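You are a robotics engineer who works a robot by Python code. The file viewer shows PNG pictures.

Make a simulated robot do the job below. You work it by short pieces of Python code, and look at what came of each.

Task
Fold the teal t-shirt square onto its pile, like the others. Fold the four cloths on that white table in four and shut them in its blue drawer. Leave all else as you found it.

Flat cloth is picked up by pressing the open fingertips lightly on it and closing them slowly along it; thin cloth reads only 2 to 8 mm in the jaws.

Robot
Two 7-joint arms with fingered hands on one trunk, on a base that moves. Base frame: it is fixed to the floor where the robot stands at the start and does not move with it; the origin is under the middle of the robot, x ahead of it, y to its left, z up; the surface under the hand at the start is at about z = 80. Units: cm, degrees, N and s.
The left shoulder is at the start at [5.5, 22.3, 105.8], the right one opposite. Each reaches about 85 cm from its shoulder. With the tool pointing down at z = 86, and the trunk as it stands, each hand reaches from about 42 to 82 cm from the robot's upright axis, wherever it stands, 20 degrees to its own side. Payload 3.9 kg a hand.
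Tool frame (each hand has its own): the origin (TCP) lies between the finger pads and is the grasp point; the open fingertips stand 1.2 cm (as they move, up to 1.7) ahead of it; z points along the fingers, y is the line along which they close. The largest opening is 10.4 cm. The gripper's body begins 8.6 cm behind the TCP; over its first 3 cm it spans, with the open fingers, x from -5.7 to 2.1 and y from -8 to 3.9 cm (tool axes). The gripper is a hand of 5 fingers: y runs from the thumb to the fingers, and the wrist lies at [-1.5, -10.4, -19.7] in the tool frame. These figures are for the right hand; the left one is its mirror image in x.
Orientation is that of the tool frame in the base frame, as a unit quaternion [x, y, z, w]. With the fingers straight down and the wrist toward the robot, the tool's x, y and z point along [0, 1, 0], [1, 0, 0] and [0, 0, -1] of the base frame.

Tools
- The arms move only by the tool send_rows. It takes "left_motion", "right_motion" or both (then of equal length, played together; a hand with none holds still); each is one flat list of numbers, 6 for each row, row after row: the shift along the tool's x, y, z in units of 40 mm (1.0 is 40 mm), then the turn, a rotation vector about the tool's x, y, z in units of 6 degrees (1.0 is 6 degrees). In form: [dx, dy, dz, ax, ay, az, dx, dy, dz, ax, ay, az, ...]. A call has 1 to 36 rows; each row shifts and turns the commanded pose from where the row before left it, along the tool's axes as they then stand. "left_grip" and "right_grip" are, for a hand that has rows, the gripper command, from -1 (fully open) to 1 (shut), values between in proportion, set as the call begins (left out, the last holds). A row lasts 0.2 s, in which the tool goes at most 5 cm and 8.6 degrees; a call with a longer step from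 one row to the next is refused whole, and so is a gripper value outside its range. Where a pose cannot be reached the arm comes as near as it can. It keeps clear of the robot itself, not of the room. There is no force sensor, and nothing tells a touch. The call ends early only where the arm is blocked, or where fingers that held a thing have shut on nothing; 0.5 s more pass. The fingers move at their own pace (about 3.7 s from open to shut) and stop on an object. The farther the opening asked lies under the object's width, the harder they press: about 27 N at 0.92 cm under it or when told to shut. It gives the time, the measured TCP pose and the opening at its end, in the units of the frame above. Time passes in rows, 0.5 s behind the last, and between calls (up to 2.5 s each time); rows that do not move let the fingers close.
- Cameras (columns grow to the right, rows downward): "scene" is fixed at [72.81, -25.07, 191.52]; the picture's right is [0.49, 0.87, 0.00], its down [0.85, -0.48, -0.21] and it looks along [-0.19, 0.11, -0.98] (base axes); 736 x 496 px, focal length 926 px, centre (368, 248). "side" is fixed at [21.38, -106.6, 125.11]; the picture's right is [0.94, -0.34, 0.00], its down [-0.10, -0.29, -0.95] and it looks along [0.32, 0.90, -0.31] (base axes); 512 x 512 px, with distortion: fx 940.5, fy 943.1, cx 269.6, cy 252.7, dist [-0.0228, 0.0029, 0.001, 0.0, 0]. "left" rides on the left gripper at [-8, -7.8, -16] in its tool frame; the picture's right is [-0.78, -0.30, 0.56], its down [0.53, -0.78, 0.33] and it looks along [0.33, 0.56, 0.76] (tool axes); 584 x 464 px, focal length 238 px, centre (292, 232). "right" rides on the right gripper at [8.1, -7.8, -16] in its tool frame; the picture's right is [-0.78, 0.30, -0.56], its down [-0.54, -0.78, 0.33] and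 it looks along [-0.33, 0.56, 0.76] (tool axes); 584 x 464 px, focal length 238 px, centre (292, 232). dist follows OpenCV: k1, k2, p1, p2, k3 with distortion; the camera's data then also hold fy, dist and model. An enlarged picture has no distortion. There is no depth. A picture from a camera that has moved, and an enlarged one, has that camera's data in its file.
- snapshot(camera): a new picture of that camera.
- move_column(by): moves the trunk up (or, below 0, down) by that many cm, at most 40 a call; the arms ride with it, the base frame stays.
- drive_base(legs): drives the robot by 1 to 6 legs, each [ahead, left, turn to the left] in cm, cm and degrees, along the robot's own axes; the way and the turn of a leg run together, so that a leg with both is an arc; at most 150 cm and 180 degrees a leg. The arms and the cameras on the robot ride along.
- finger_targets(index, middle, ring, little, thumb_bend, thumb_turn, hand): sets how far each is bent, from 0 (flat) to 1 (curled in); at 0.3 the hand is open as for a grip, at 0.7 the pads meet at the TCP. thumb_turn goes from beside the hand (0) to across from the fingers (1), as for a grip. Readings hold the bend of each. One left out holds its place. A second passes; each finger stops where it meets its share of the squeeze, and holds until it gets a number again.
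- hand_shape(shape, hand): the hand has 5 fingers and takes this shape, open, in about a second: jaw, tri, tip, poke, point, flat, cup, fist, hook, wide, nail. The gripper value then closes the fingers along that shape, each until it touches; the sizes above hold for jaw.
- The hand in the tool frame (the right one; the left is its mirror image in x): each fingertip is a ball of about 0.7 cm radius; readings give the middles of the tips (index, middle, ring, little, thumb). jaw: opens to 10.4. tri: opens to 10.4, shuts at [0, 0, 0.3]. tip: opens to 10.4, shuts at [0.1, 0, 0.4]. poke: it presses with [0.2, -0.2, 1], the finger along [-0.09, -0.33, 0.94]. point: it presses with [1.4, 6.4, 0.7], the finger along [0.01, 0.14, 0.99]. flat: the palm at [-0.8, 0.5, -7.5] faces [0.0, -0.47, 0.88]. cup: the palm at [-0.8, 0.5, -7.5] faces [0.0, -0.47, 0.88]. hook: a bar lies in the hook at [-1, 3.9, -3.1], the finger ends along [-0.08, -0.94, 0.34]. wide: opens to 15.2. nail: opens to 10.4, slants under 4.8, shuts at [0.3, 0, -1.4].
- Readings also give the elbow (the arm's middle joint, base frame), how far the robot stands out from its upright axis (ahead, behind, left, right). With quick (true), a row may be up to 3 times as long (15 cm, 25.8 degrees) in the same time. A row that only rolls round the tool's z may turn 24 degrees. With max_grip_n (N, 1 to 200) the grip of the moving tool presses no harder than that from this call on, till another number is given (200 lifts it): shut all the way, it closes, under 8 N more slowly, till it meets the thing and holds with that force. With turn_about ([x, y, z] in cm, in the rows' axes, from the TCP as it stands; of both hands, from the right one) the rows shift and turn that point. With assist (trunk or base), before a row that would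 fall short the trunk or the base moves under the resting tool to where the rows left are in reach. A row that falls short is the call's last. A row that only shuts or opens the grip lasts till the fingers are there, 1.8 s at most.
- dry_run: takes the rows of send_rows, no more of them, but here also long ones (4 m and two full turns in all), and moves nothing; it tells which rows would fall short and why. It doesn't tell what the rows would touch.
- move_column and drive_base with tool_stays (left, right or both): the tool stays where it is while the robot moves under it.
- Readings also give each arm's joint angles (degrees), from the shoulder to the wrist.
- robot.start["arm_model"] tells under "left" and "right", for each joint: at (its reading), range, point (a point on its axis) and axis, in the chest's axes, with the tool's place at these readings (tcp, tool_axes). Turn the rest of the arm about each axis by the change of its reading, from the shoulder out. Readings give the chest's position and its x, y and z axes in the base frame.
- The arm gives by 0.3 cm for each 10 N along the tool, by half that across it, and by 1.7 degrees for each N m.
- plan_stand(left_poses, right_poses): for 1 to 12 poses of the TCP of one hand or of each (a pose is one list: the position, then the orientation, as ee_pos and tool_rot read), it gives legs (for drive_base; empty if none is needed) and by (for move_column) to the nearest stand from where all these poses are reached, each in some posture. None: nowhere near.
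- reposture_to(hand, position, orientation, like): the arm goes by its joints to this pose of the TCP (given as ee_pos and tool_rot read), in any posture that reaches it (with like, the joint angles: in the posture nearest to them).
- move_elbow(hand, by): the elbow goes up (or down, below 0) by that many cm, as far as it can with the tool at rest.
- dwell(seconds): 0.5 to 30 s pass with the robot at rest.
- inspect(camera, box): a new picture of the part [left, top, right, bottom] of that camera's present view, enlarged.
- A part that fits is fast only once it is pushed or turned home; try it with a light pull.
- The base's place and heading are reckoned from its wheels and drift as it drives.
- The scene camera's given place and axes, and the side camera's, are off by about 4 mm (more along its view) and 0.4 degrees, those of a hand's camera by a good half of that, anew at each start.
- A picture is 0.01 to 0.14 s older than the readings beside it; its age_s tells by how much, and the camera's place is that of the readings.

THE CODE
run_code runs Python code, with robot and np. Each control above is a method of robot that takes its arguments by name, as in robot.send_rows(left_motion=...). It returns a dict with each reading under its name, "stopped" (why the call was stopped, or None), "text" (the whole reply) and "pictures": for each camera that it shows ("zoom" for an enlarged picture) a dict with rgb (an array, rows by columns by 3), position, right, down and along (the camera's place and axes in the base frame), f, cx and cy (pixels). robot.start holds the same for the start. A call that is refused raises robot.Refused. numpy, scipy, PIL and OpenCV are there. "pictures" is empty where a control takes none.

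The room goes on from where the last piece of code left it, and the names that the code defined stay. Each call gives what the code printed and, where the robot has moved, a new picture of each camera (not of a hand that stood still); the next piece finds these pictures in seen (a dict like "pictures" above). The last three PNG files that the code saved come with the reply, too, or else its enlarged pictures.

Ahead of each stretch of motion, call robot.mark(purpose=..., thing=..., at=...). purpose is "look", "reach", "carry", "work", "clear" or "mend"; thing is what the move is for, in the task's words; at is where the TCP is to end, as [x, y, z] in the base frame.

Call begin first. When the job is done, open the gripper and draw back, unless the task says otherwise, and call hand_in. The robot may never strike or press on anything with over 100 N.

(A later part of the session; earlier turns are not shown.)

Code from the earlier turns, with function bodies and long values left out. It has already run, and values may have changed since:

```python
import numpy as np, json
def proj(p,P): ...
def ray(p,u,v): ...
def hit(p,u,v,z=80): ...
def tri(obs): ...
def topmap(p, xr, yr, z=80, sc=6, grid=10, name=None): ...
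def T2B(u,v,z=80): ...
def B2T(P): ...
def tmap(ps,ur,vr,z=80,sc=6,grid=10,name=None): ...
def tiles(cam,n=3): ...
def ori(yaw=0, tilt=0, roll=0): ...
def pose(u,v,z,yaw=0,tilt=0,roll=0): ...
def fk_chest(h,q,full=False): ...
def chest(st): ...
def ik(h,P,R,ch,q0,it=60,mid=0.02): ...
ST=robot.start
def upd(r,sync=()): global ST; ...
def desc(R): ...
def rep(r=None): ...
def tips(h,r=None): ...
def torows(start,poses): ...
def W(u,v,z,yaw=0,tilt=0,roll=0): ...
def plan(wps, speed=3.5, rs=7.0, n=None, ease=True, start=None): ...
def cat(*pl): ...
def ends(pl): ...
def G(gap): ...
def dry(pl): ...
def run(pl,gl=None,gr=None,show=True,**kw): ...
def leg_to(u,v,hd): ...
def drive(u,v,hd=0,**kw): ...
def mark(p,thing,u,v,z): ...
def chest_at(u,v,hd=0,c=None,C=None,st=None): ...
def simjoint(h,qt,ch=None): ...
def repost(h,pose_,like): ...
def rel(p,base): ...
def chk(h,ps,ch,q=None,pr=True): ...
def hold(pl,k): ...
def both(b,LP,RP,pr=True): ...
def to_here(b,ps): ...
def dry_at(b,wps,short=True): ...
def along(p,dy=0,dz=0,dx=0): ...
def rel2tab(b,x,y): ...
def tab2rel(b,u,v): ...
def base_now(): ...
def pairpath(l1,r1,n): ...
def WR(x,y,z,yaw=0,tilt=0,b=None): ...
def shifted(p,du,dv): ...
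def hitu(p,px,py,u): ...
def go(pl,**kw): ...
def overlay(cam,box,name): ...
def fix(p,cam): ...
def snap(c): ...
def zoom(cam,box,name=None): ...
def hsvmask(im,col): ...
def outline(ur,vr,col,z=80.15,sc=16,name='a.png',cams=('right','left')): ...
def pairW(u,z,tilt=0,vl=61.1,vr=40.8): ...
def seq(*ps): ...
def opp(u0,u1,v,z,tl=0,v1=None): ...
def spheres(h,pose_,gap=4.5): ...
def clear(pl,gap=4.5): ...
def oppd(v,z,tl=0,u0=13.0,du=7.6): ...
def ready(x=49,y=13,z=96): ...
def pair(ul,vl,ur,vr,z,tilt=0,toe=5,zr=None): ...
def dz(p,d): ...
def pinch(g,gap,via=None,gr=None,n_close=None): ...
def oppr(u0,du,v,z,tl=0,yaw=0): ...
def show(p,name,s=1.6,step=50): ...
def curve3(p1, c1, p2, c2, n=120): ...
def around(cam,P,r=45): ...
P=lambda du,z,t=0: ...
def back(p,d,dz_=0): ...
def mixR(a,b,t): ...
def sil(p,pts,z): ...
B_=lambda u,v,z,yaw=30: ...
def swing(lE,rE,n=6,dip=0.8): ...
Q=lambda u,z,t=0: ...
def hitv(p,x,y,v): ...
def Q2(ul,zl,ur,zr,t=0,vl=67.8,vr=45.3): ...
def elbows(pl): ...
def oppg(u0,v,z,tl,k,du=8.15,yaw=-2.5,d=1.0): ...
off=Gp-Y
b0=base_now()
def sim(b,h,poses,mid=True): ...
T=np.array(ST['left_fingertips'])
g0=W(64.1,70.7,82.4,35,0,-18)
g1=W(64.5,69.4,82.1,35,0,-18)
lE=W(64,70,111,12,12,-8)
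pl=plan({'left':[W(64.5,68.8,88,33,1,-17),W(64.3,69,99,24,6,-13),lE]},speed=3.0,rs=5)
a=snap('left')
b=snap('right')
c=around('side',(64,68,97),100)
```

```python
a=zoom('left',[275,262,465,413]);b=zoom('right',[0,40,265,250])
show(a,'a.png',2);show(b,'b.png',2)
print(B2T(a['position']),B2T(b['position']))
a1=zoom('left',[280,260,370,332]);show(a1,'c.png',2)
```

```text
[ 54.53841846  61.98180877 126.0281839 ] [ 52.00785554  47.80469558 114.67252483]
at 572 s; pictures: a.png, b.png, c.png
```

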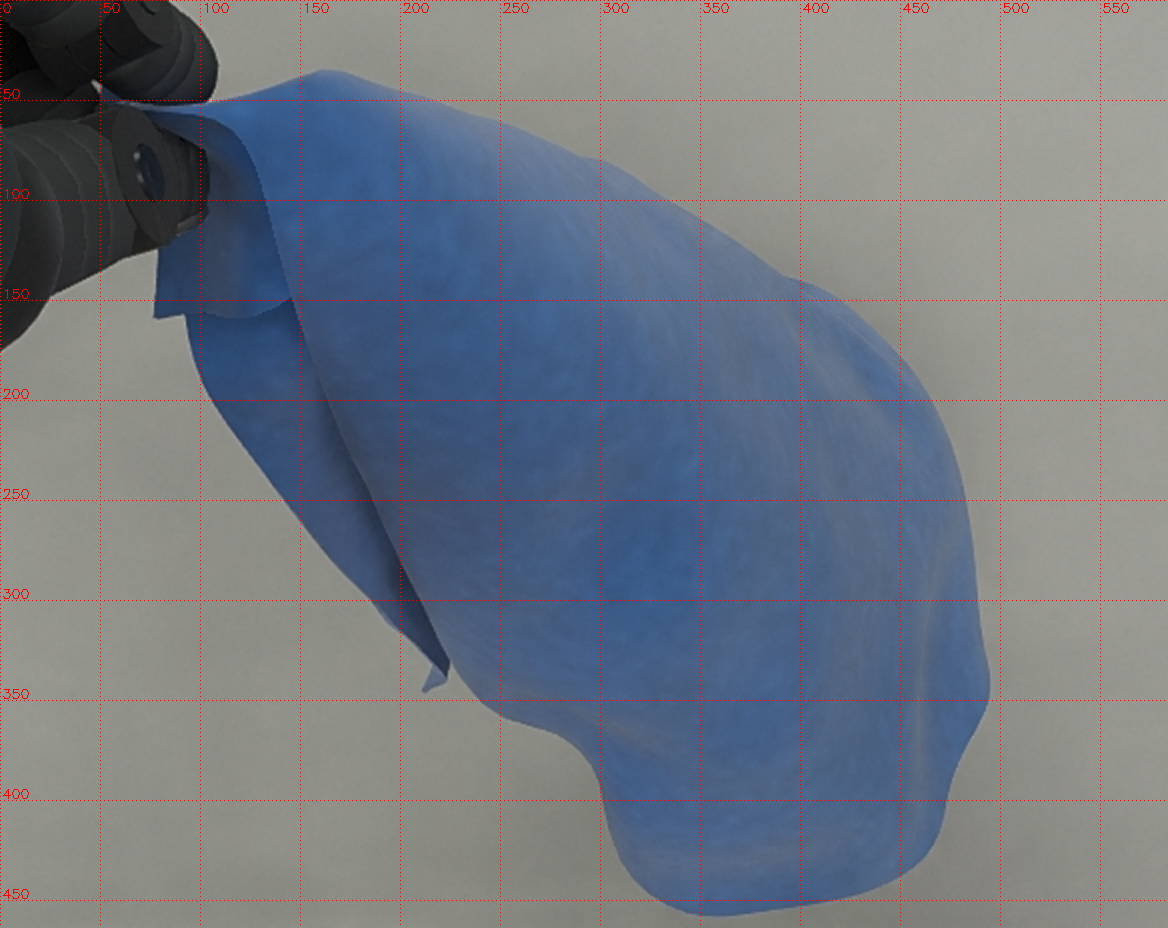

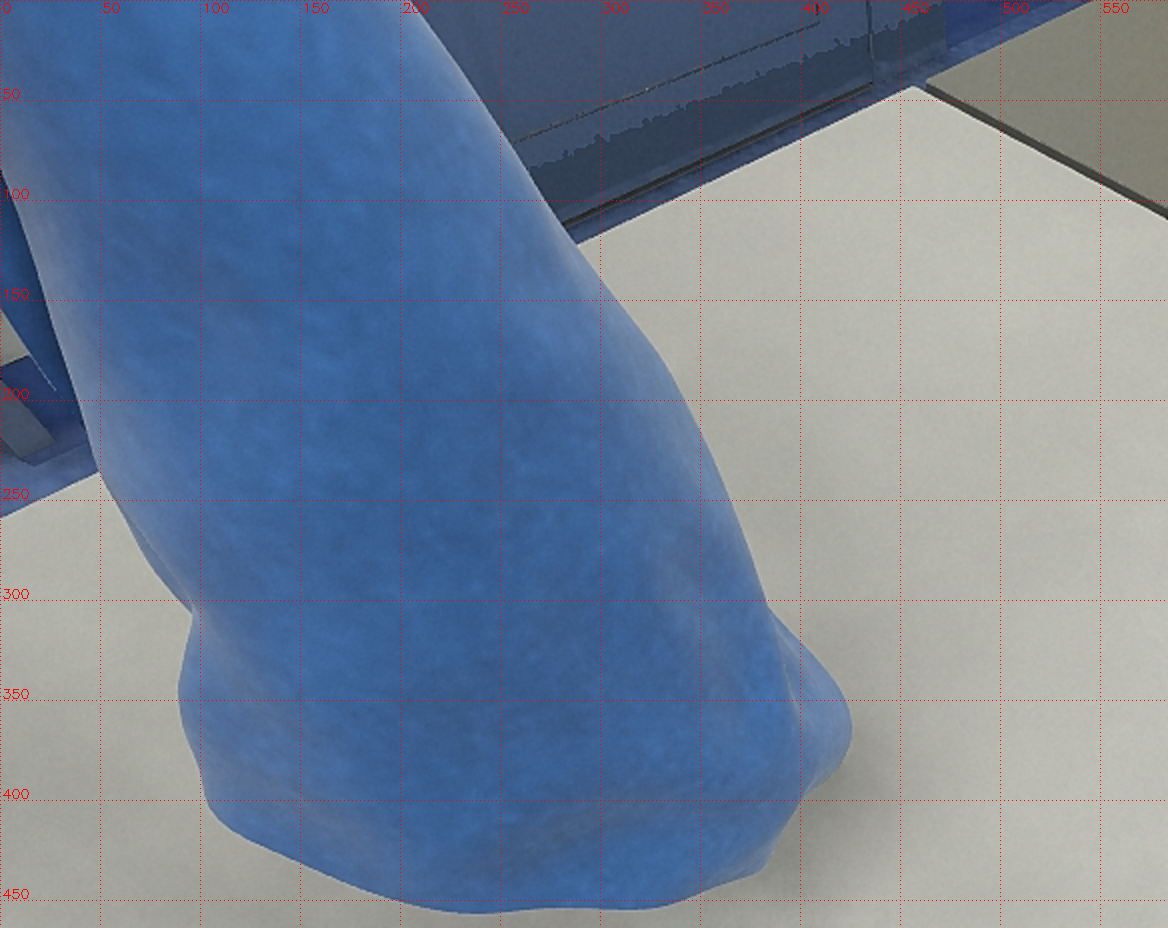

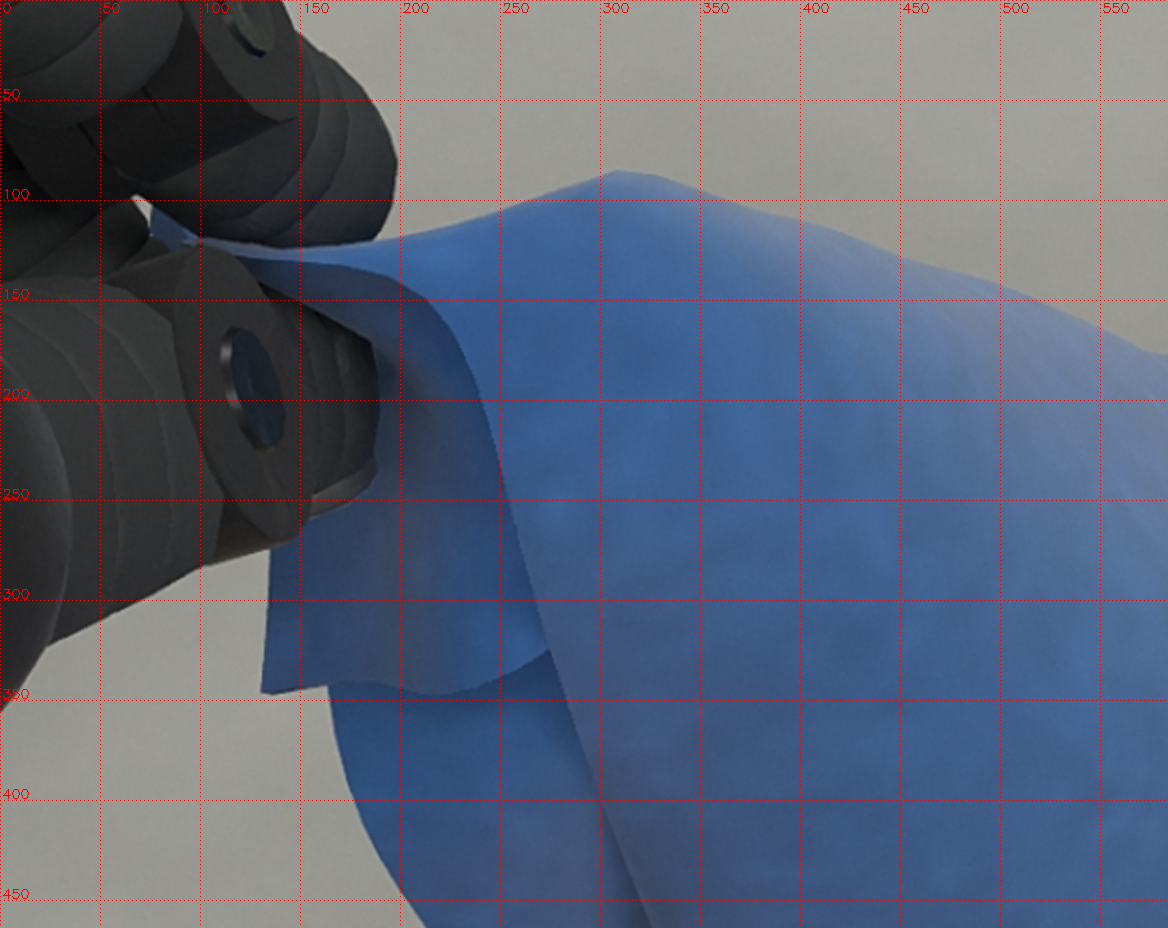

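```python
for nm,p in {'tip':(212,345),'tip2':(223,338),'E':(77,159),'e1':(130,90),'e2':(165,205),'e3':(200,280),'n':(250,356),'n2':(300,395)}.items():
    print(nm,[(z,B2T(hit(a,*p,z))[:2].round(1).tolist(),proj(b,hit(a,*p,z))[0].round().tolist(),proj(c,hit(a,*p,z))[0].round().tolist()) for z in ((108,105) if nm in('E','e1') else (102,99,96) if nm=='e2' else (97,94,91,88))])
d=zoom('left',[325,352,385,400]);show(d,'a.png',2)
e=zoom('right',[0,90,100,170]);show(e,'b.png',2)
```

```text
tip [(97, [59.5, 71.9], [30.0, 233.0], [119.0, 243.0]), (94, [60.0, 72.9], [74.0, 273.0], [127.0, 283.0]), (91, [60.6, 73.9], [108.0, 305.0], [134.0, 322.0]), (88, [61.1, 75.0], [136.0, 330.0], [141.0, 360.0])]
tip2 [(97, [59.7, 71.4], [45.0, 235.0], [122.0, 244.0]), (94, [60.2, 72.4], [88.0, 276.0], [130.0, 284.0]), (91, [60.8, 73.4], [122.0, 307.0], [137.0, 323.0]), (88, [61.3, 74.4], [149.0, 332.0], [144.0, 361.0])]
E [(108, [62.5, 71.3], [-173.0, -218.0], [161.0, 85.0]), (105, [63.9, 72.9], [-52.0, -85.0], [179.0, 126.0])]
e1 [(108, [64.2, 69.5], [-27.0, -192.0], [186.0, 87.0]), (105, [65.8, 70.8], [75.0, -69.0], [208.0, 130.0])]
e2 [(102, [62.9, 71.1], [41.0, 63.0], [167.0, 173.0]), (99, [63.9, 72.3], [99.0, 125.0], [181.0, 213.0]), (96, [65.0, 73.4], [142.0, 170.0], [195.0, 253.0])]
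e3 [(97, [61.7, 72.0], [83.0, 202.0], [150.0, 243.0]), (94, [62.4, 73.0], [123.0, 241.0], [160.0, 282.0]), (91, [63.2, 74.1], [154.0, 272.0], [170.0, 321.0]), (88, [63.9, 75.1], [179.0, 297.0], [179.0, 358.0])]
n [(97, [59.1, 70.6], [48.0, 255.0], [113.0, 247.0]), (94, [59.5, 71.5], [92.0, 295.0], [120.0, 287.0]), (91, [60.0, 72.3], [126.0, 327.0], [127.0, 326.0]), (88, [60.5, 73.2], [154.0, 352.0], [133.0, 365.0])]
n2 [(97, [57.8, 69.1], [48.0, 293.0], [96.0, 250.0]), (94, [58.2, 69.9], [94.0, 333.0], [101.0, 291.0]), (91, [58.5, 70.6], [129.0, 364.0], [107.0, 331.0]), (88, [58.8, 71.3], [158.0, 389.0], [112.0, 371.0])]
at 572 s; pictures: a.png, b.png
```

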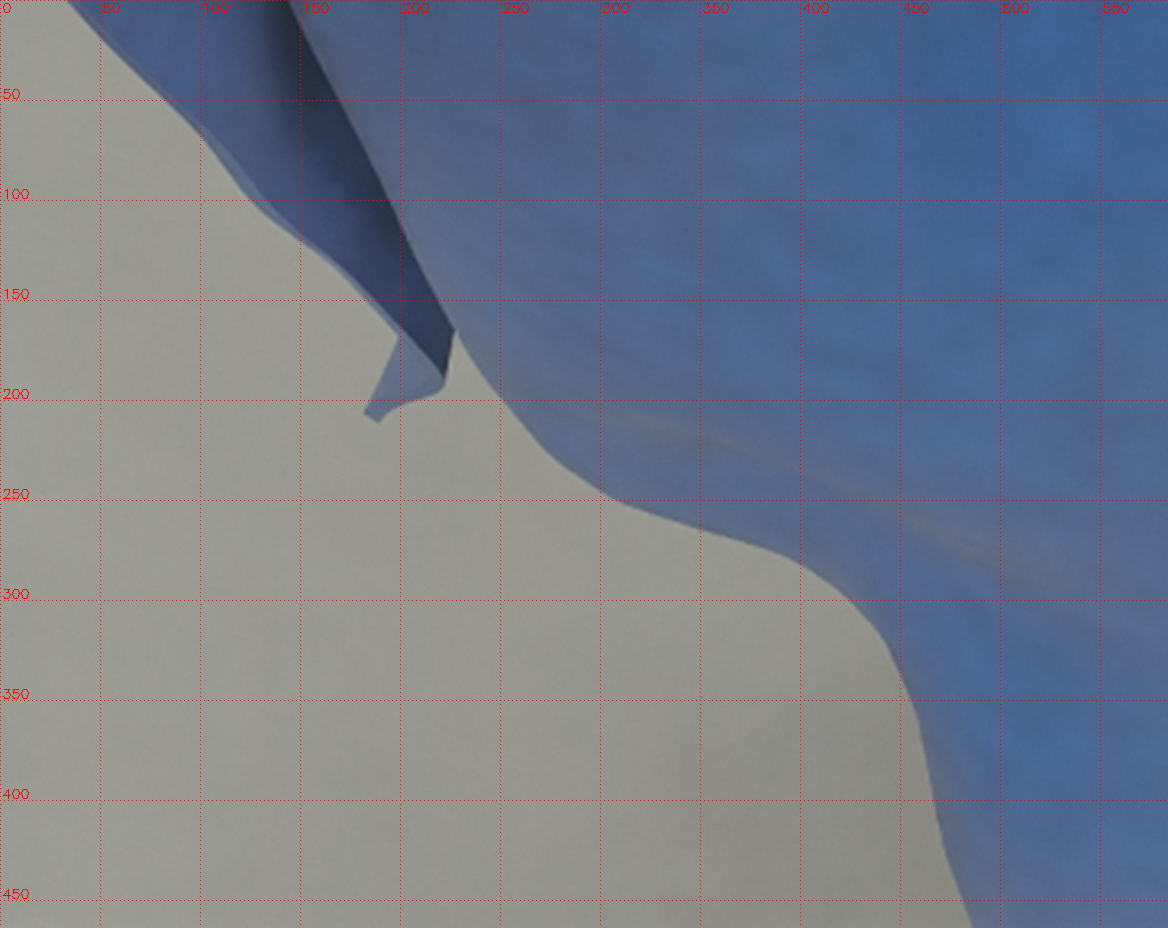

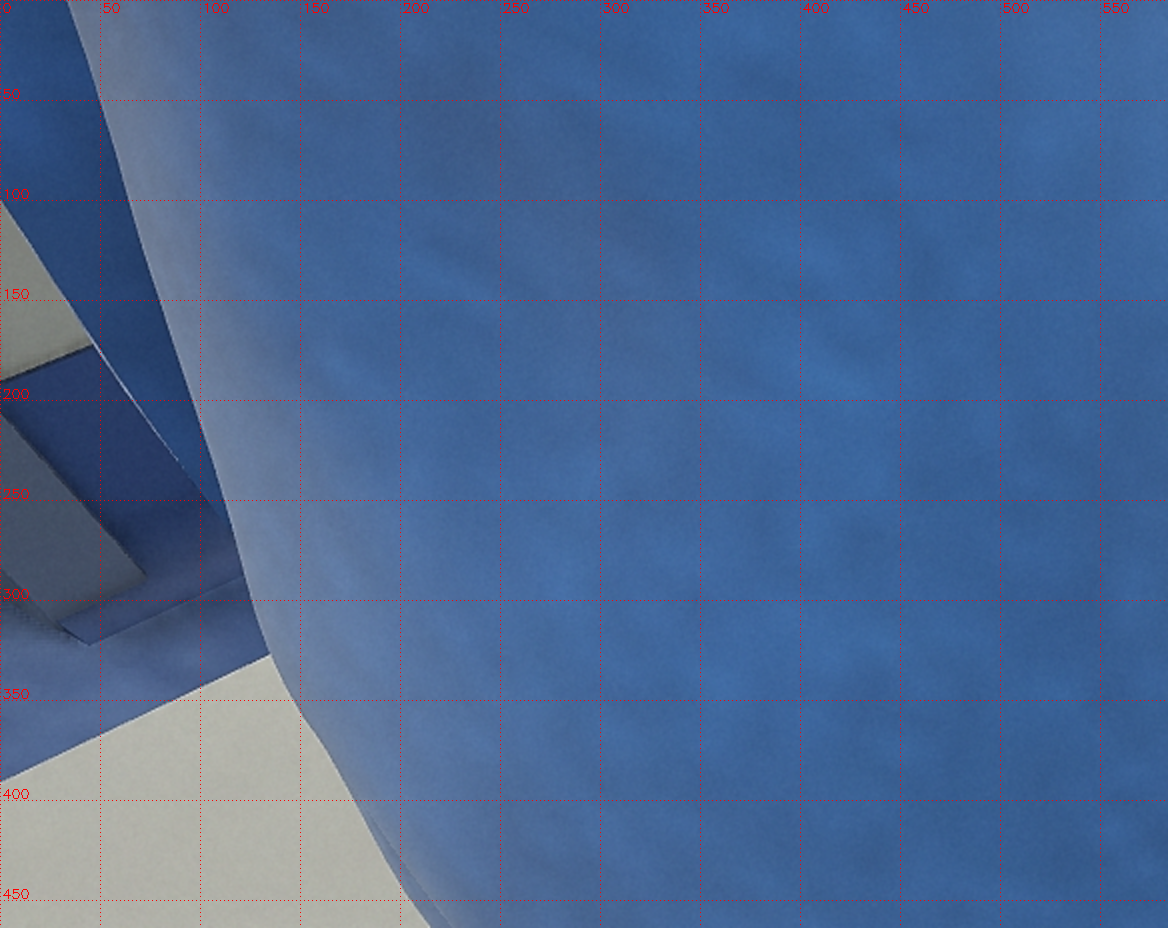

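```python
for (u,v) in ((70,68),(74,72),(74,62)):
  for yaw,tl,ro in ((50,10,-8),(65,5,-20),(80,0,-25),(95,0,-25)):
    g=W(u,v,111,yaw,tl,ro);p=plan({'left':[g]},speed=3,rs=5)
    o=sim(b0,'left',p['left']);print(u,v,yaw,o[-1],dry(p)[:22])
```

```text
70 68 50 (array([ 138.,   -8., -105.,   65.,   88., -104.,  113.]), np.float64(0.0), np.float64(0.0), array([ 45.,  88., 126.])) every row is in reach

70 68 65 (array([ 139.,   -7., -106.,   67.,   91., -105.,  133.]), np.float64(0.0), np.float64(0.0), array([ 45.,  88., 127.])) every row is in reach

70 68 80 (array([ 139.,  -10., -108.,   61.,   96., -108.,  146.]), np.float64(0.0), np.float64(0.0), array([ 45.,  86., 127.])) every row is in reach

70 68 95 (array([ 137.,  -19., -113.,   45.,  100., -115.,  151.]), np.float64(0.2), np.float64(0.6), array([ 44.,  81., 125.])) every row is in reach

74 72 50 (array([ 135.,   -3., -105.,   62.,   82., -103.,  107.]), np.float64(0.0), np.float64(0.0), array([ 47.,  90., 125.])) every row is in reach

74 72 65 (array([ 135.,   -2., -105.,   65.,   84., -103.,  127.]), np.float64(0.0), np.float64(0.0), array([ 46.,  91., 125.])) every row is in reach

74 72 80 (array([ 135.,   -6., -108.,   58.,   89., -106.,  141.]), np.float64(0.0), np.float64(0.0), array([ 46.,  89., 125.])) every row is in reach

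74 72 95 (array([ 133.,  -15., -110.,   41.,   91., -115.,  144.]), np.float64(0.0), np.float64(0.0), array([ 46.,  84., 123.])) every row is in reach

74 62 50 (array([ 128.,  -23.,  -95.,   30.,   69., -106.,   97.]), np.float64(2.2), np.float64(2.1), array([ 46.,  79., 120.])) left hand would fall s
74 62 65 (array([ 129.,  -23.,  -97.,   35.,   74., -107.,  118.]), np.float64(0.2), np.float64(0.1), array([ 45.,  79., 121.])) left hand would fall s
74 62 80 (array([ 127.,  -23.,  -94.,   23.,   70., -112.,  128.]), np.float64(6.2), np.float64(6.0), array([ 46.,  79., 120.])) left hand would fall s
74 62 95 (array([ 125.,  -23.,  -85.,    2.,   55., -112.,  128.]), np.float64(17.7), np.float64(13.9), array([ 46.,  79., 119.])) left hand would fall s
at 572 s; pictures: scene, side
```

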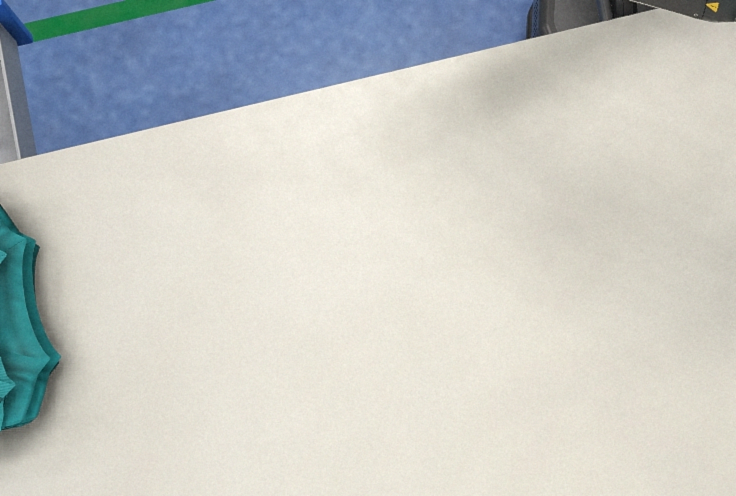

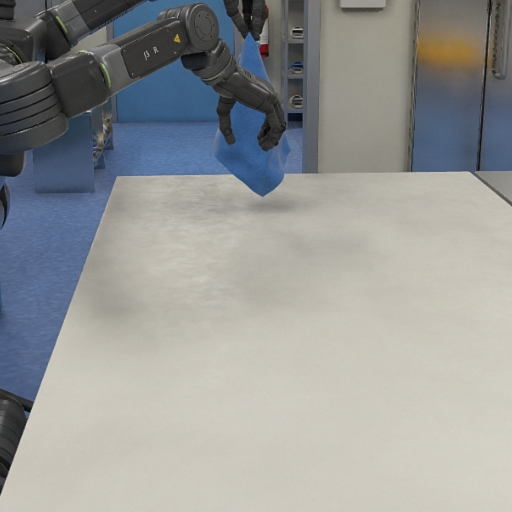

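```python
lE=W(71,72,111.5,82,3,-20)
rW=W(61,57,97,-25,0,38)
pl=plan({'left':[lE],'right':[rW]},speed=2.5,rs=5.5)
print(len(pl['left']),clear(pl,3.5));elbows(pl)
for g in (W(67,67,93,-35,0,48),W(67,67,93,-55,0,48),W(67,67,93,-15,0,48)):
    p2=plan({'left':[lE],'right':[g]},start=ends(pl));print(sim(b0,'right',pl['right']+p2['right'])[-1],clear(p2,3.5).min())
print(dry(pl)[:30])
```

```text
14 [11.8 11.3 11.2 11.2 11.6 11.  10.   9.2  8.7  8.4  8.3  8.6  9.   9.3]
left lowest elbow [ 45. 101. 126.] [ 139.   -9. -112.   58.   97. -111.  139.]
right lowest elbow [ 37.  21. 104.] [ 89.  61. -66. 137.  54. -78. 113.]
(array([ 60.,  28., -50., 127.,  18., -94., 114.]), np.float64(0.0), np.float64(0.0), array([44., 35., 89.])) 8.6
(array([  38.,  -10.,  -31.,  124.,  -31., -105.,   84.]), np.float64(0.0), np.float64(0.0), array([37., 56., 79.])) 7.3
(array([ 63.,  39., -50., 123.,  39., -70.,  99.]), np.float64(0.0), np.float64(0.0), array([42., 30., 92.])) 9.2
every row is in reach
left fin
at 572 s; pictures: scene, side
```

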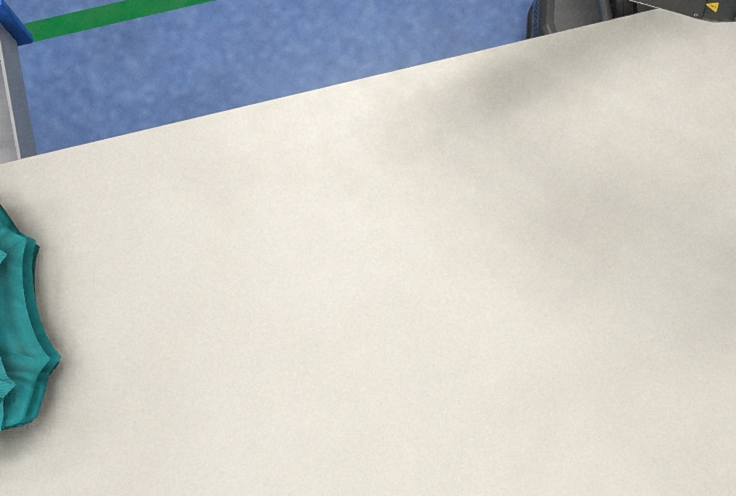

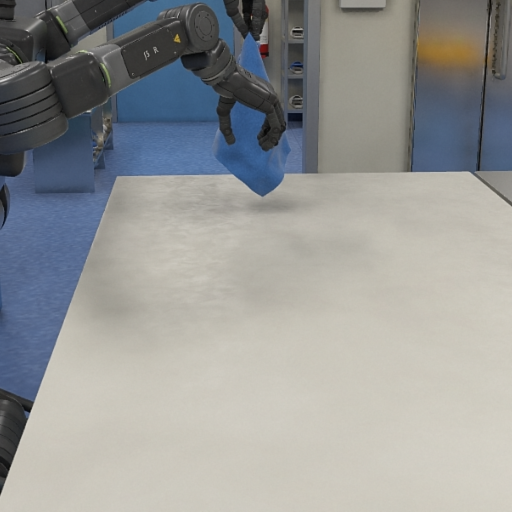

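```python
rW=W(62,57,98,-20,0,32)
pl=plan({'left':[lE],'right':[rW]},speed=2.5,rs=5.0)
print(len(pl['left']),clear(pl,3.5).min())
mark('reach','blue cloth',62,57,98)
go(pl)
a=snap('left');b=snap('right');c=around('side',(70,70,97),100);c['position']=c['position']+off
show(a,'a.png',2);show(b,'b.png',2);show(c,'c.png',2)
```

```text
16 6.5
t 575.3 stopped None | base [14.3 71.7] -0.4 chest [34.22, 64.86, 106.9] [0.9524, -0.2645, -0.1516] [-18.7, 20.5] [58.0, 42.0, 28.0, 56.0]
  left [ 71.12  71.97 111.55] cmd [ 71.   72.  111.5] dR 0.3 gap 0.0 q [135, -7, -104, 58, 89, -115, 139] el [ 46.  88. 125.]
  right [62.02 57.07 97.97] cmd [62. 57. 98.] dR 0.2 gap 3.71 q [102, 60, -77, 132, 62, -75, 106] el [ 38.  22. 108.]
at 576 s; pictures: scene, right, left, side, a.png, b.png, c.png
```

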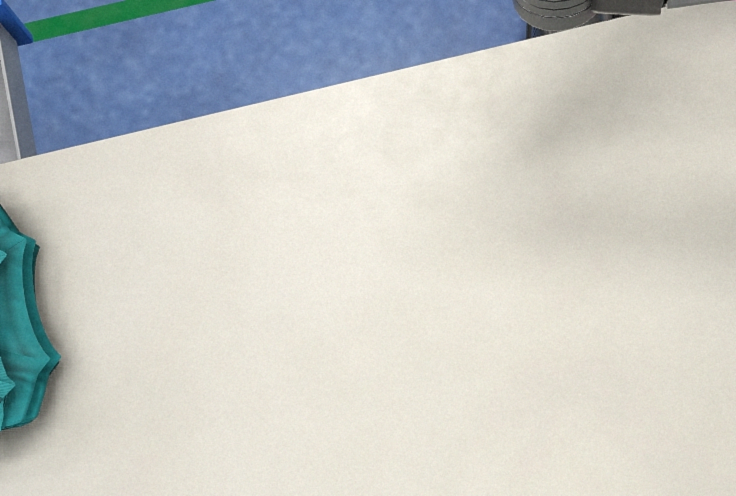

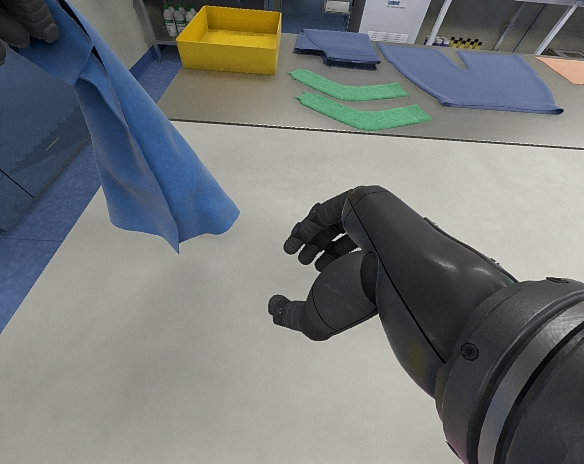

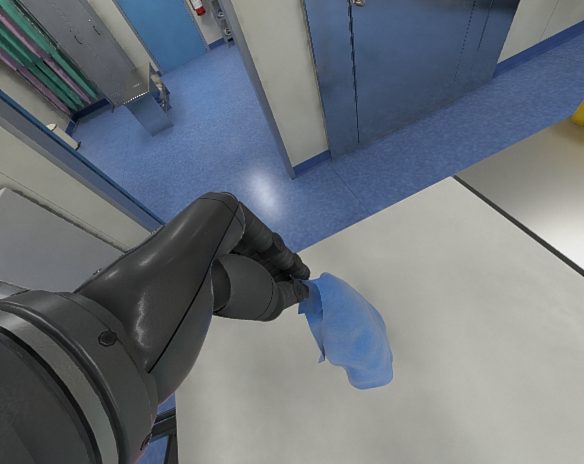

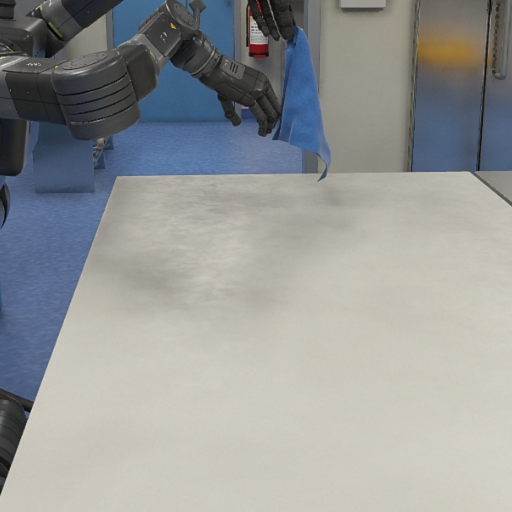

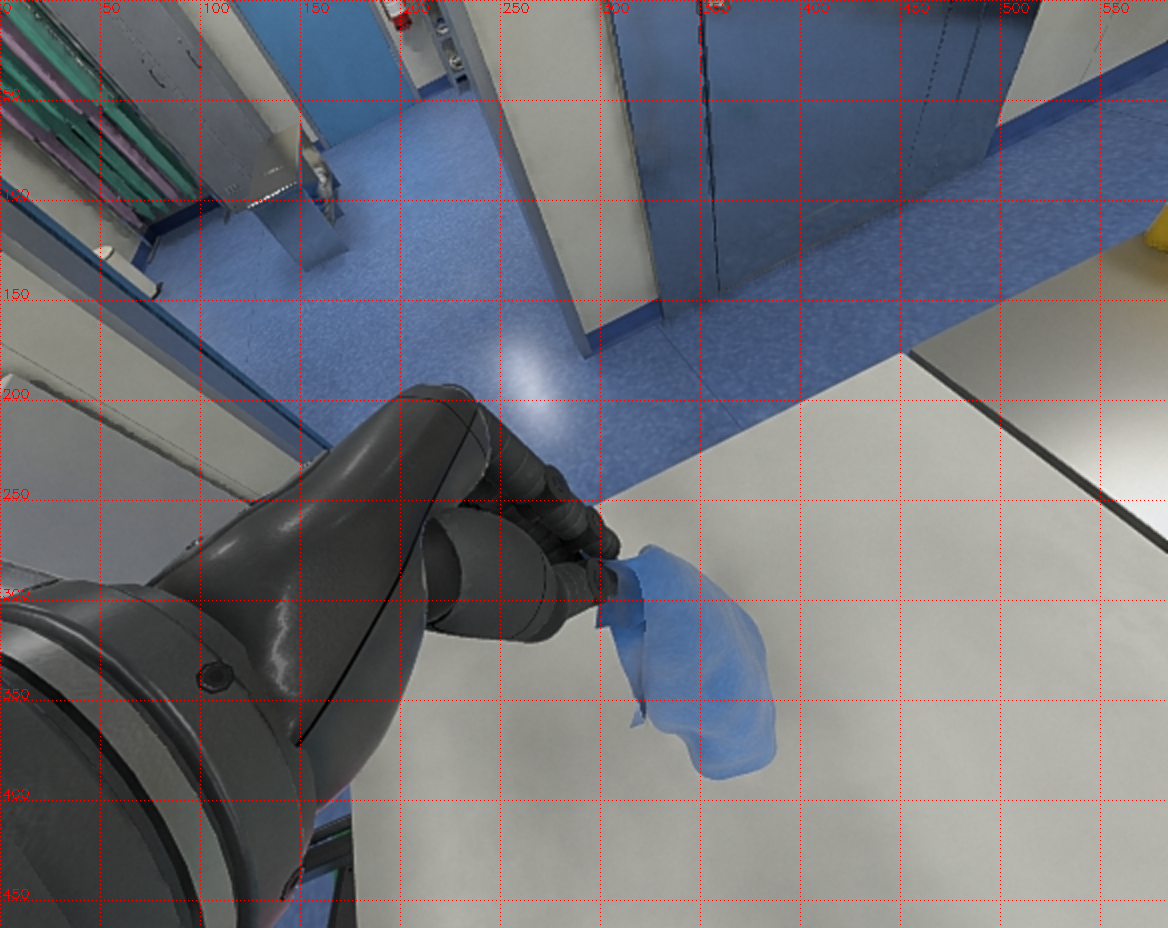

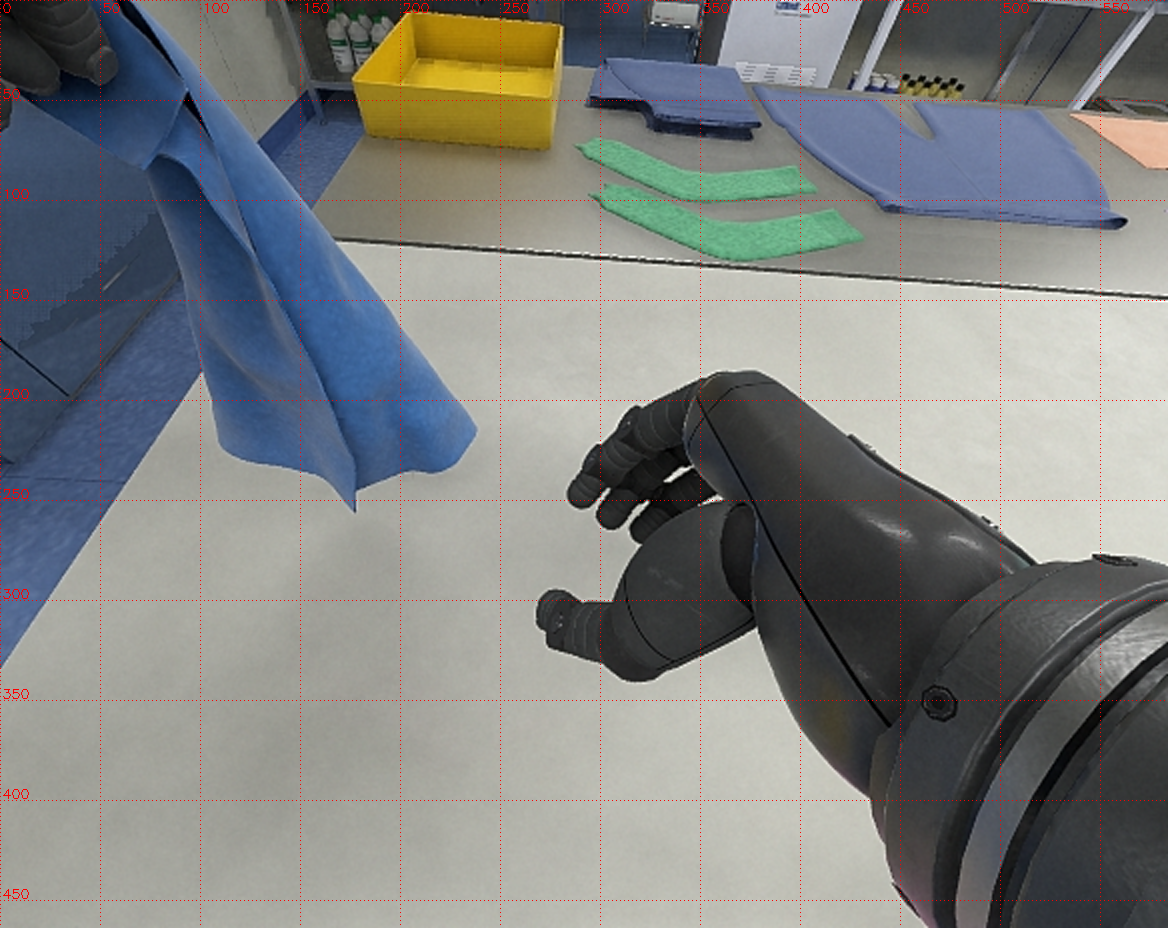

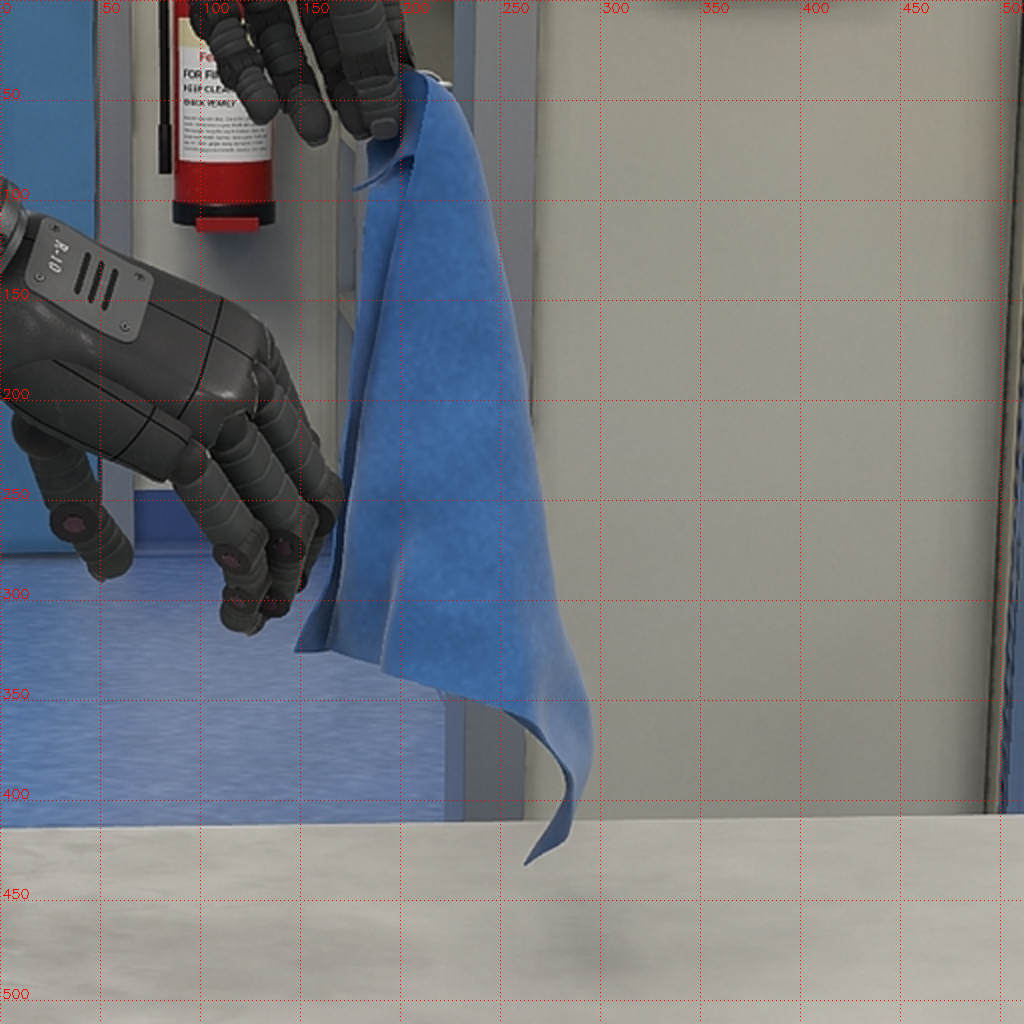

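```python
a=zoom('left',[285,290,395,395]);b=zoom('right',[75,110,255,262]);c=zoom('side',[262,95,332,165]);c['position']=c['position']+off
show(a,'a.png',2);show(b,'b.png',2);show(c,'c.png',2)
print(B2T(a['position']),B2T(b['position']),a['rgb'].shape,b['rgb'].shape)
```

```text
[ 72.06512423  63.22910292 128.96115664] [ 54.0718757   58.18287864 115.68473162] (464, 584, 3) (464, 584, 3)
at 578 s; pictures: a.png, b.png, c.png
```

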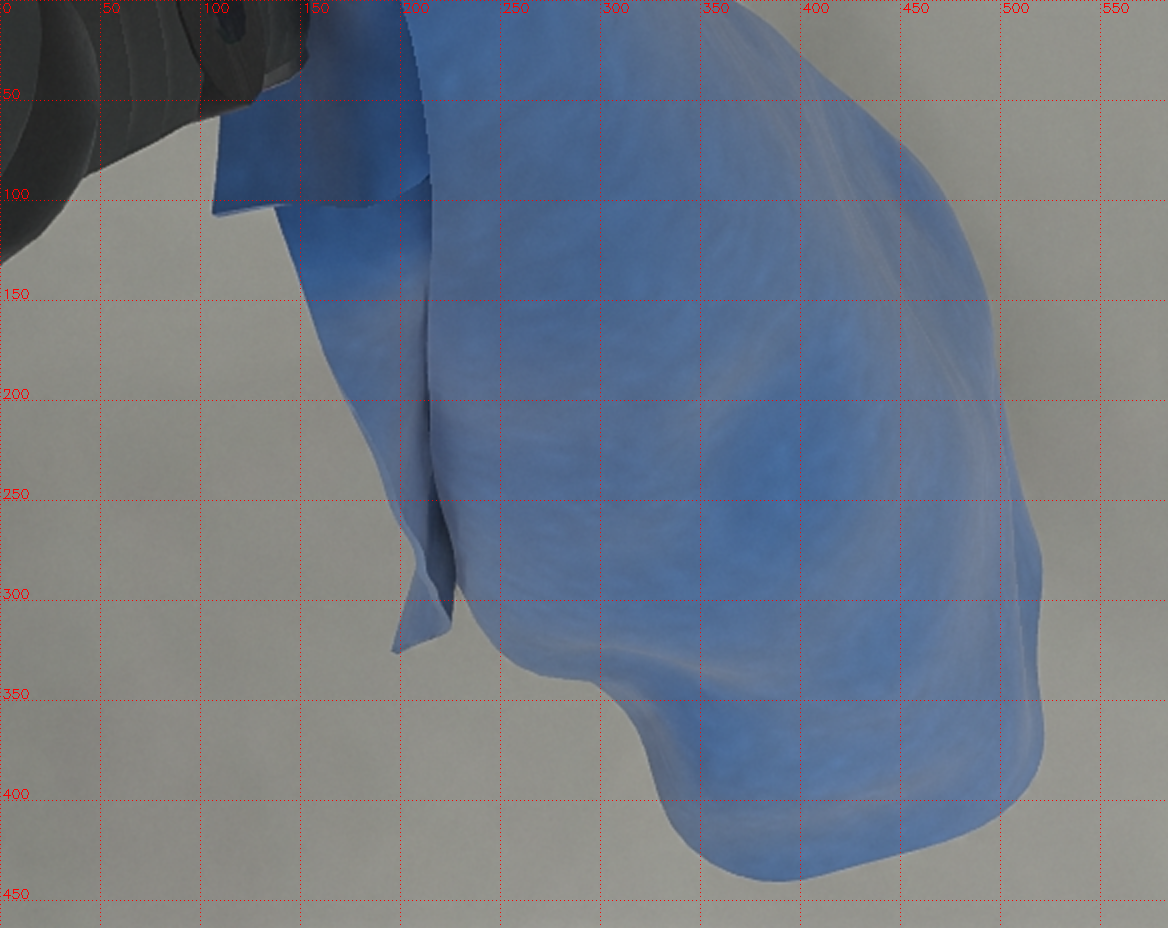

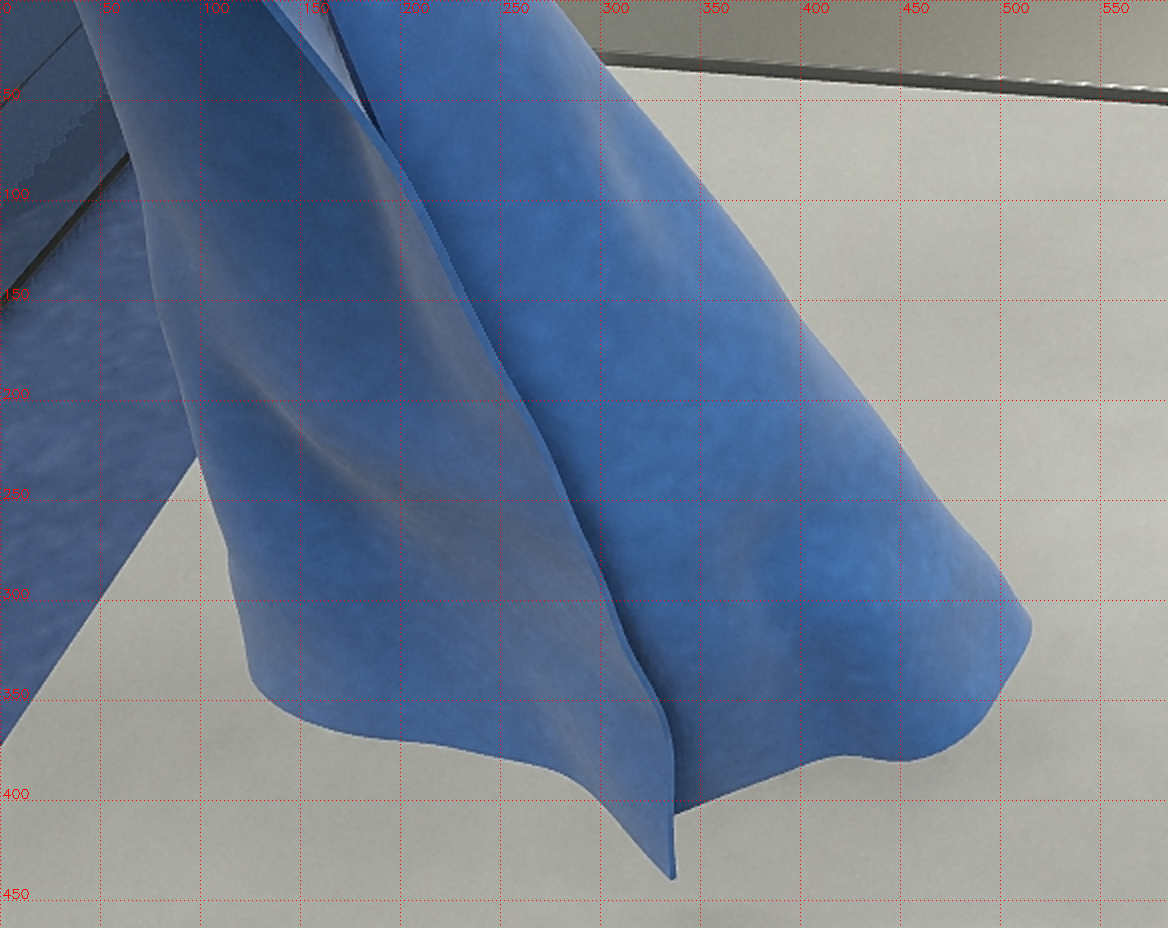

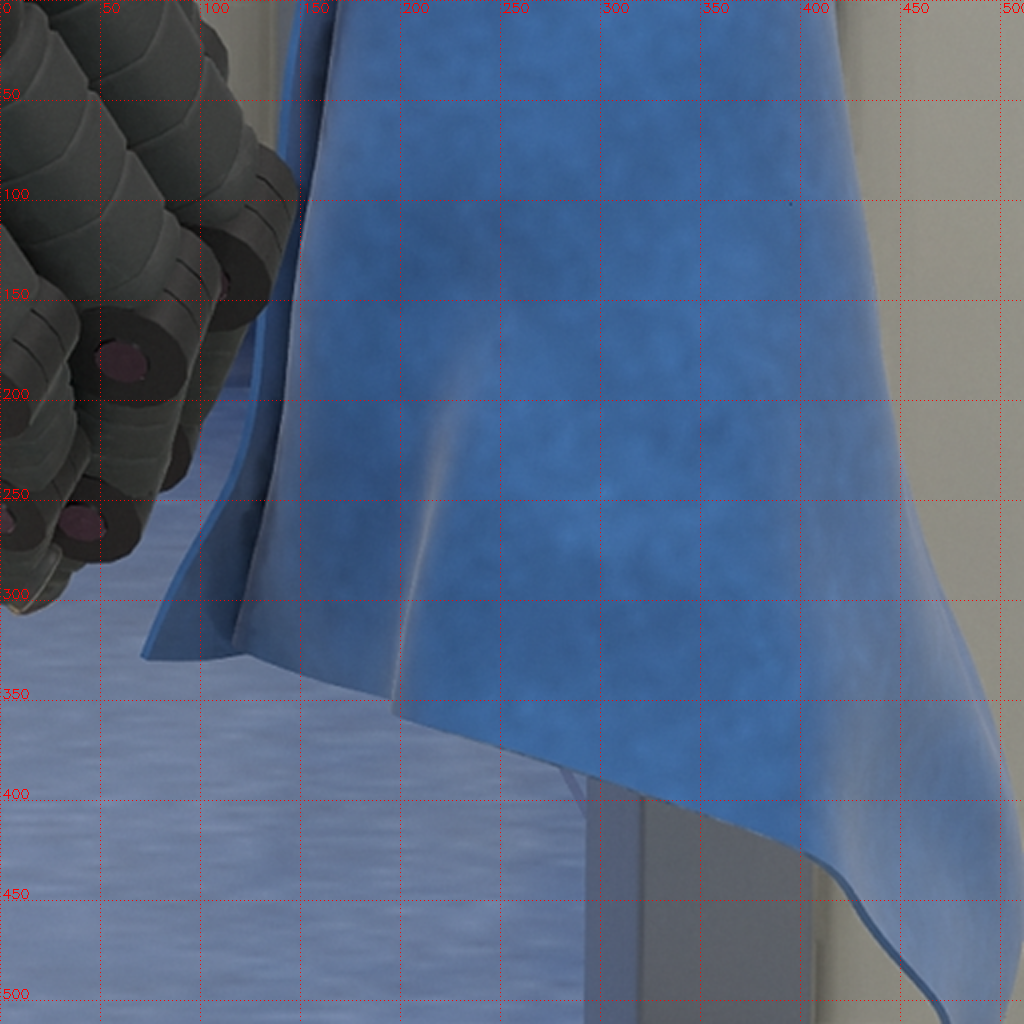

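```python
X,e=tri([(a,197,326),(b,336,439),(c,72,328)]);print('H',B2T(X).round(2),e)
X,e=tri([(a,197,326),(b,336,439)]);print('H',B2T(X).round(2),e,proj(c,X)[0]);HX=X
X,e=tri([(b,336,439),(c,72,328)]);print('H',B2T(X).round(2),e)
X,s=curve3(b,[(336,439),(336,400),(335,372),(328,348),(313,320),(297,280),(262,202),(232,148),(200,85),(133,0)],c,[(72,328),(88,290),(106,257),(120,228),(127,190),(132,150),(139,100),(143,50),(150,0)])
for i in range(0,len(X),12):print(X[i].round(1),s[i].round(1))
print('edge by the hand cameras')
X,s=curve3(b,[(336,439),(336,400),(335,372),(328,348),(313,320),(297,280),(262,202),(232,148),(200,85),(133,0)],a,[(197,326),(212,321),(225,314),(218,298),(208,275),(197,250),(185,222),(162,178),(137,104)])
for i in range(0,len(X),12):print(X[i].round(1),s[i].round(1))
for p in [(300,400),(275,383),(200,370),(130,345),(338,407),(420,378),(460,380),(515,312)]:
    print(p,[B2T(hit(b,*p,z)).round(1).tolist() for z in (92,91,90,89)])
for p in [(116,323),(197,355),(405,425)]:
    print(p,[hitv(c,*p,v).round(1).tolist() for v in (66,68,70)])
```

```text
H [67.24 68.85 92.09] [np.float64(0.29), np.float64(0.39), np.float64(0.3)]
H [67.4  68.84 92.13] [np.float64(0.3), np.float64(0.3)] [ 90.7244103  323.66937866]
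H [67.13 68.43 92.25] [np.float64(0.25), np.float64(0.25)]
[67.1 68.4 92.3] 0.0
[67.2 68.2 92.9] 0.7
[67.6 68.1 93.7] 1.6
[68.  67.9 94.5] 2.5
[68.2 67.7 95.3] 3.3
[68.2 67.6 96.2] 4.2
[68.4 67.6 97. ] 5.0
[68.5 67.6 97.8] 5.9
[68.5 67.6 98.6] 6.7
[68.6 67.5 99.5] 7.5
[ 68.8  67.6 100.3] 8.4
[ 69.2  68.  100.7] 9.1
[ 69.6  68.4 101.1] 9.8
[ 69.9  68.7 101.6] 10.4
[ 70.1  68.9 102.1] 11.0
[ 70.2  69.1 102.5] 11.5
edge by the hand cameras
[67.4 68.9 92.1] 0.0
[68.2 68.9 92.1] 1.3
[68.6 68.3 94.6] 3.9
[68.8 68.1 96.9] 6.2
[68.9 67.9 98.9] 8.3
[ 69.1  67.7 100.6] 10.0
[ 69.3  67.8 102.1] 11.4
[ 69.4  67.9 103.4] 12.7
[ 69.6  67.9 104.6] 13.9
[ 69.7  68.1 105.6] 14.9
[ 69.8  68.3 106.4] 15.8
[ 69.9  68.7 106.8] 16.4
[ 69.9  69.  106.8] 16.7
[ 70.1  69.3 106.7] 17.1
[ 70.2  69.6 106.7] 17.4
[ 70.4  69.9 106.6] 17.8
(300, 400) [[69.2, 70.3, 92.0], [69.9, 70.8, 91.0], [70.5, 71.3, 90.0], [71.2, 71.8, 89.0]]
(275, 383) [[70.0, 71.4, 92.0], [70.7, 71.9, 91.0], [71.4, 72.5, 90.0], [72.0, 73.0, 89.0]]
(200, 370) [[70.6, 74.3, 92.0], [71.3, 74.9, 91.0], [72.0, 75.6, 90.0], [72.7, 76.3, 89.0]]
(130, 345) [[71.8, 77.2, 92.0], [72.6, 78.0, 91.0], [73.3, 78.8, 90.0], [74.1, 79.6, 89.0]]
(338, 407) [[68.9, 68.8, 92.0], [69.5, 69.3, 91.0], [70.2, 69.7, 90.0], [70.8, 70.2, 89.0]]
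(420, 378) [[70.2, 66.0, 92.0], [70.9, 66.4, 91.0], [71.6, 66.7, 90.0], [72.2, 67.0, 89.0]]
(460, 380) [[70.1, 64.5, 92.0], [70.8, 64.8, 91.0], [71.5, 65.0, 90.0], [72.1, 65.3, 89.0]]
(515, 312) [[73.5, 62.7, 92.0], [74.3, 62.9, 91.0], [75.1, 63.1, 90.0], [75.9, 63.3, 89.0]]
(116, 323) [[67.8, 66.0, 92.7], [68.0, 68.0, 92.3], [68.1, 70.0, 91.9]]
(197, 355) [[69.7, 66.0, 91.9], [69.9, 68.0, 91.5], [70.1, 70.0, 91.1]]
(405, 425) [[74.8, 66.0, 90.1], [75.1, 68.0, 89.7], [75.4, 70.0, 89.2]]
at 578 s; pictures: none, as the robot has not moved
```

```python
def by_index(u,v,z,yaw,tl,ro,gap):
    R=ori(yaw,tl,ro);return (T2B(u,v,z)-R.apply([0.62,0.75+gap/2,0.36]),R)
p0=by_index(67.7,65.6,94.6,-28,0,40,2.4);p1=by_index(68.8,67.9,94.3,-28,0,40,2.4);p2=by_index(69.5,70.0,94.1,-26,0,40,2.4)
print([B2T(p[0]).round(1) for p in (p0,p1,p2)])
pl=plan({'right':[p0]},speed=3,rs=5);elbows(cat(pl,plan({'right':[p1,p2]},start=ends(pl))));print(clear(pl,2.4).min())
mark('reach','blue cloth',*B2T(p2[0]))
go(pl,gr=2.4)
a=around('left',(68,68,94),45);b=around('right',(68.3,68.5,94),50);c=around('side',(68,68,94),35);c['position']=c['position']+off
show(a,'a.png',2);show(b,'b.png',2);show(c,'c.png',2);print(tips('right'))
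```

```text
[array([65.6, 65.9, 94.5]), array([66.7, 68.2, 94.2]), array([67.4, 70.2, 94. ])]
right lowest elbow [48. 34. 99.] [ 82.  31. -68. 120.  35. -87. 118.]
6.8
t 579.6 stopped None | base [14.3 71.7] -0.4 chest [34.27, 64.9, 106.89] [0.9523, -0.2646, -0.1521] [-18.7, 20.5] [58.0, 42.0, 28.0, 50.0]
  left [ 71.09  71.92 111.5 ] cmd [ 71.   72.  111.5] dR 0.5 gap 0.0 q [135, -7, -104, 58, 89, -115, 140] el [ 46.  88. 125.]
  right [65.66 65.93 94.49] cmd [65.65 65.89 94.48] dR 0.1 gap 2.44 q [96, 42, -82, 127, 42, -80, 129] el [ 45.  29. 105.]
[[67.7  65.66 94.5 ]
 [66.92 64.57 93.65]
 [66.39 63.01 92.72]
 [65.71 61.43 92.75]
 [63.98 66.98 94.29]]
at 580 s; pictures: scene, right, side, a.png, b.png, c.png
```

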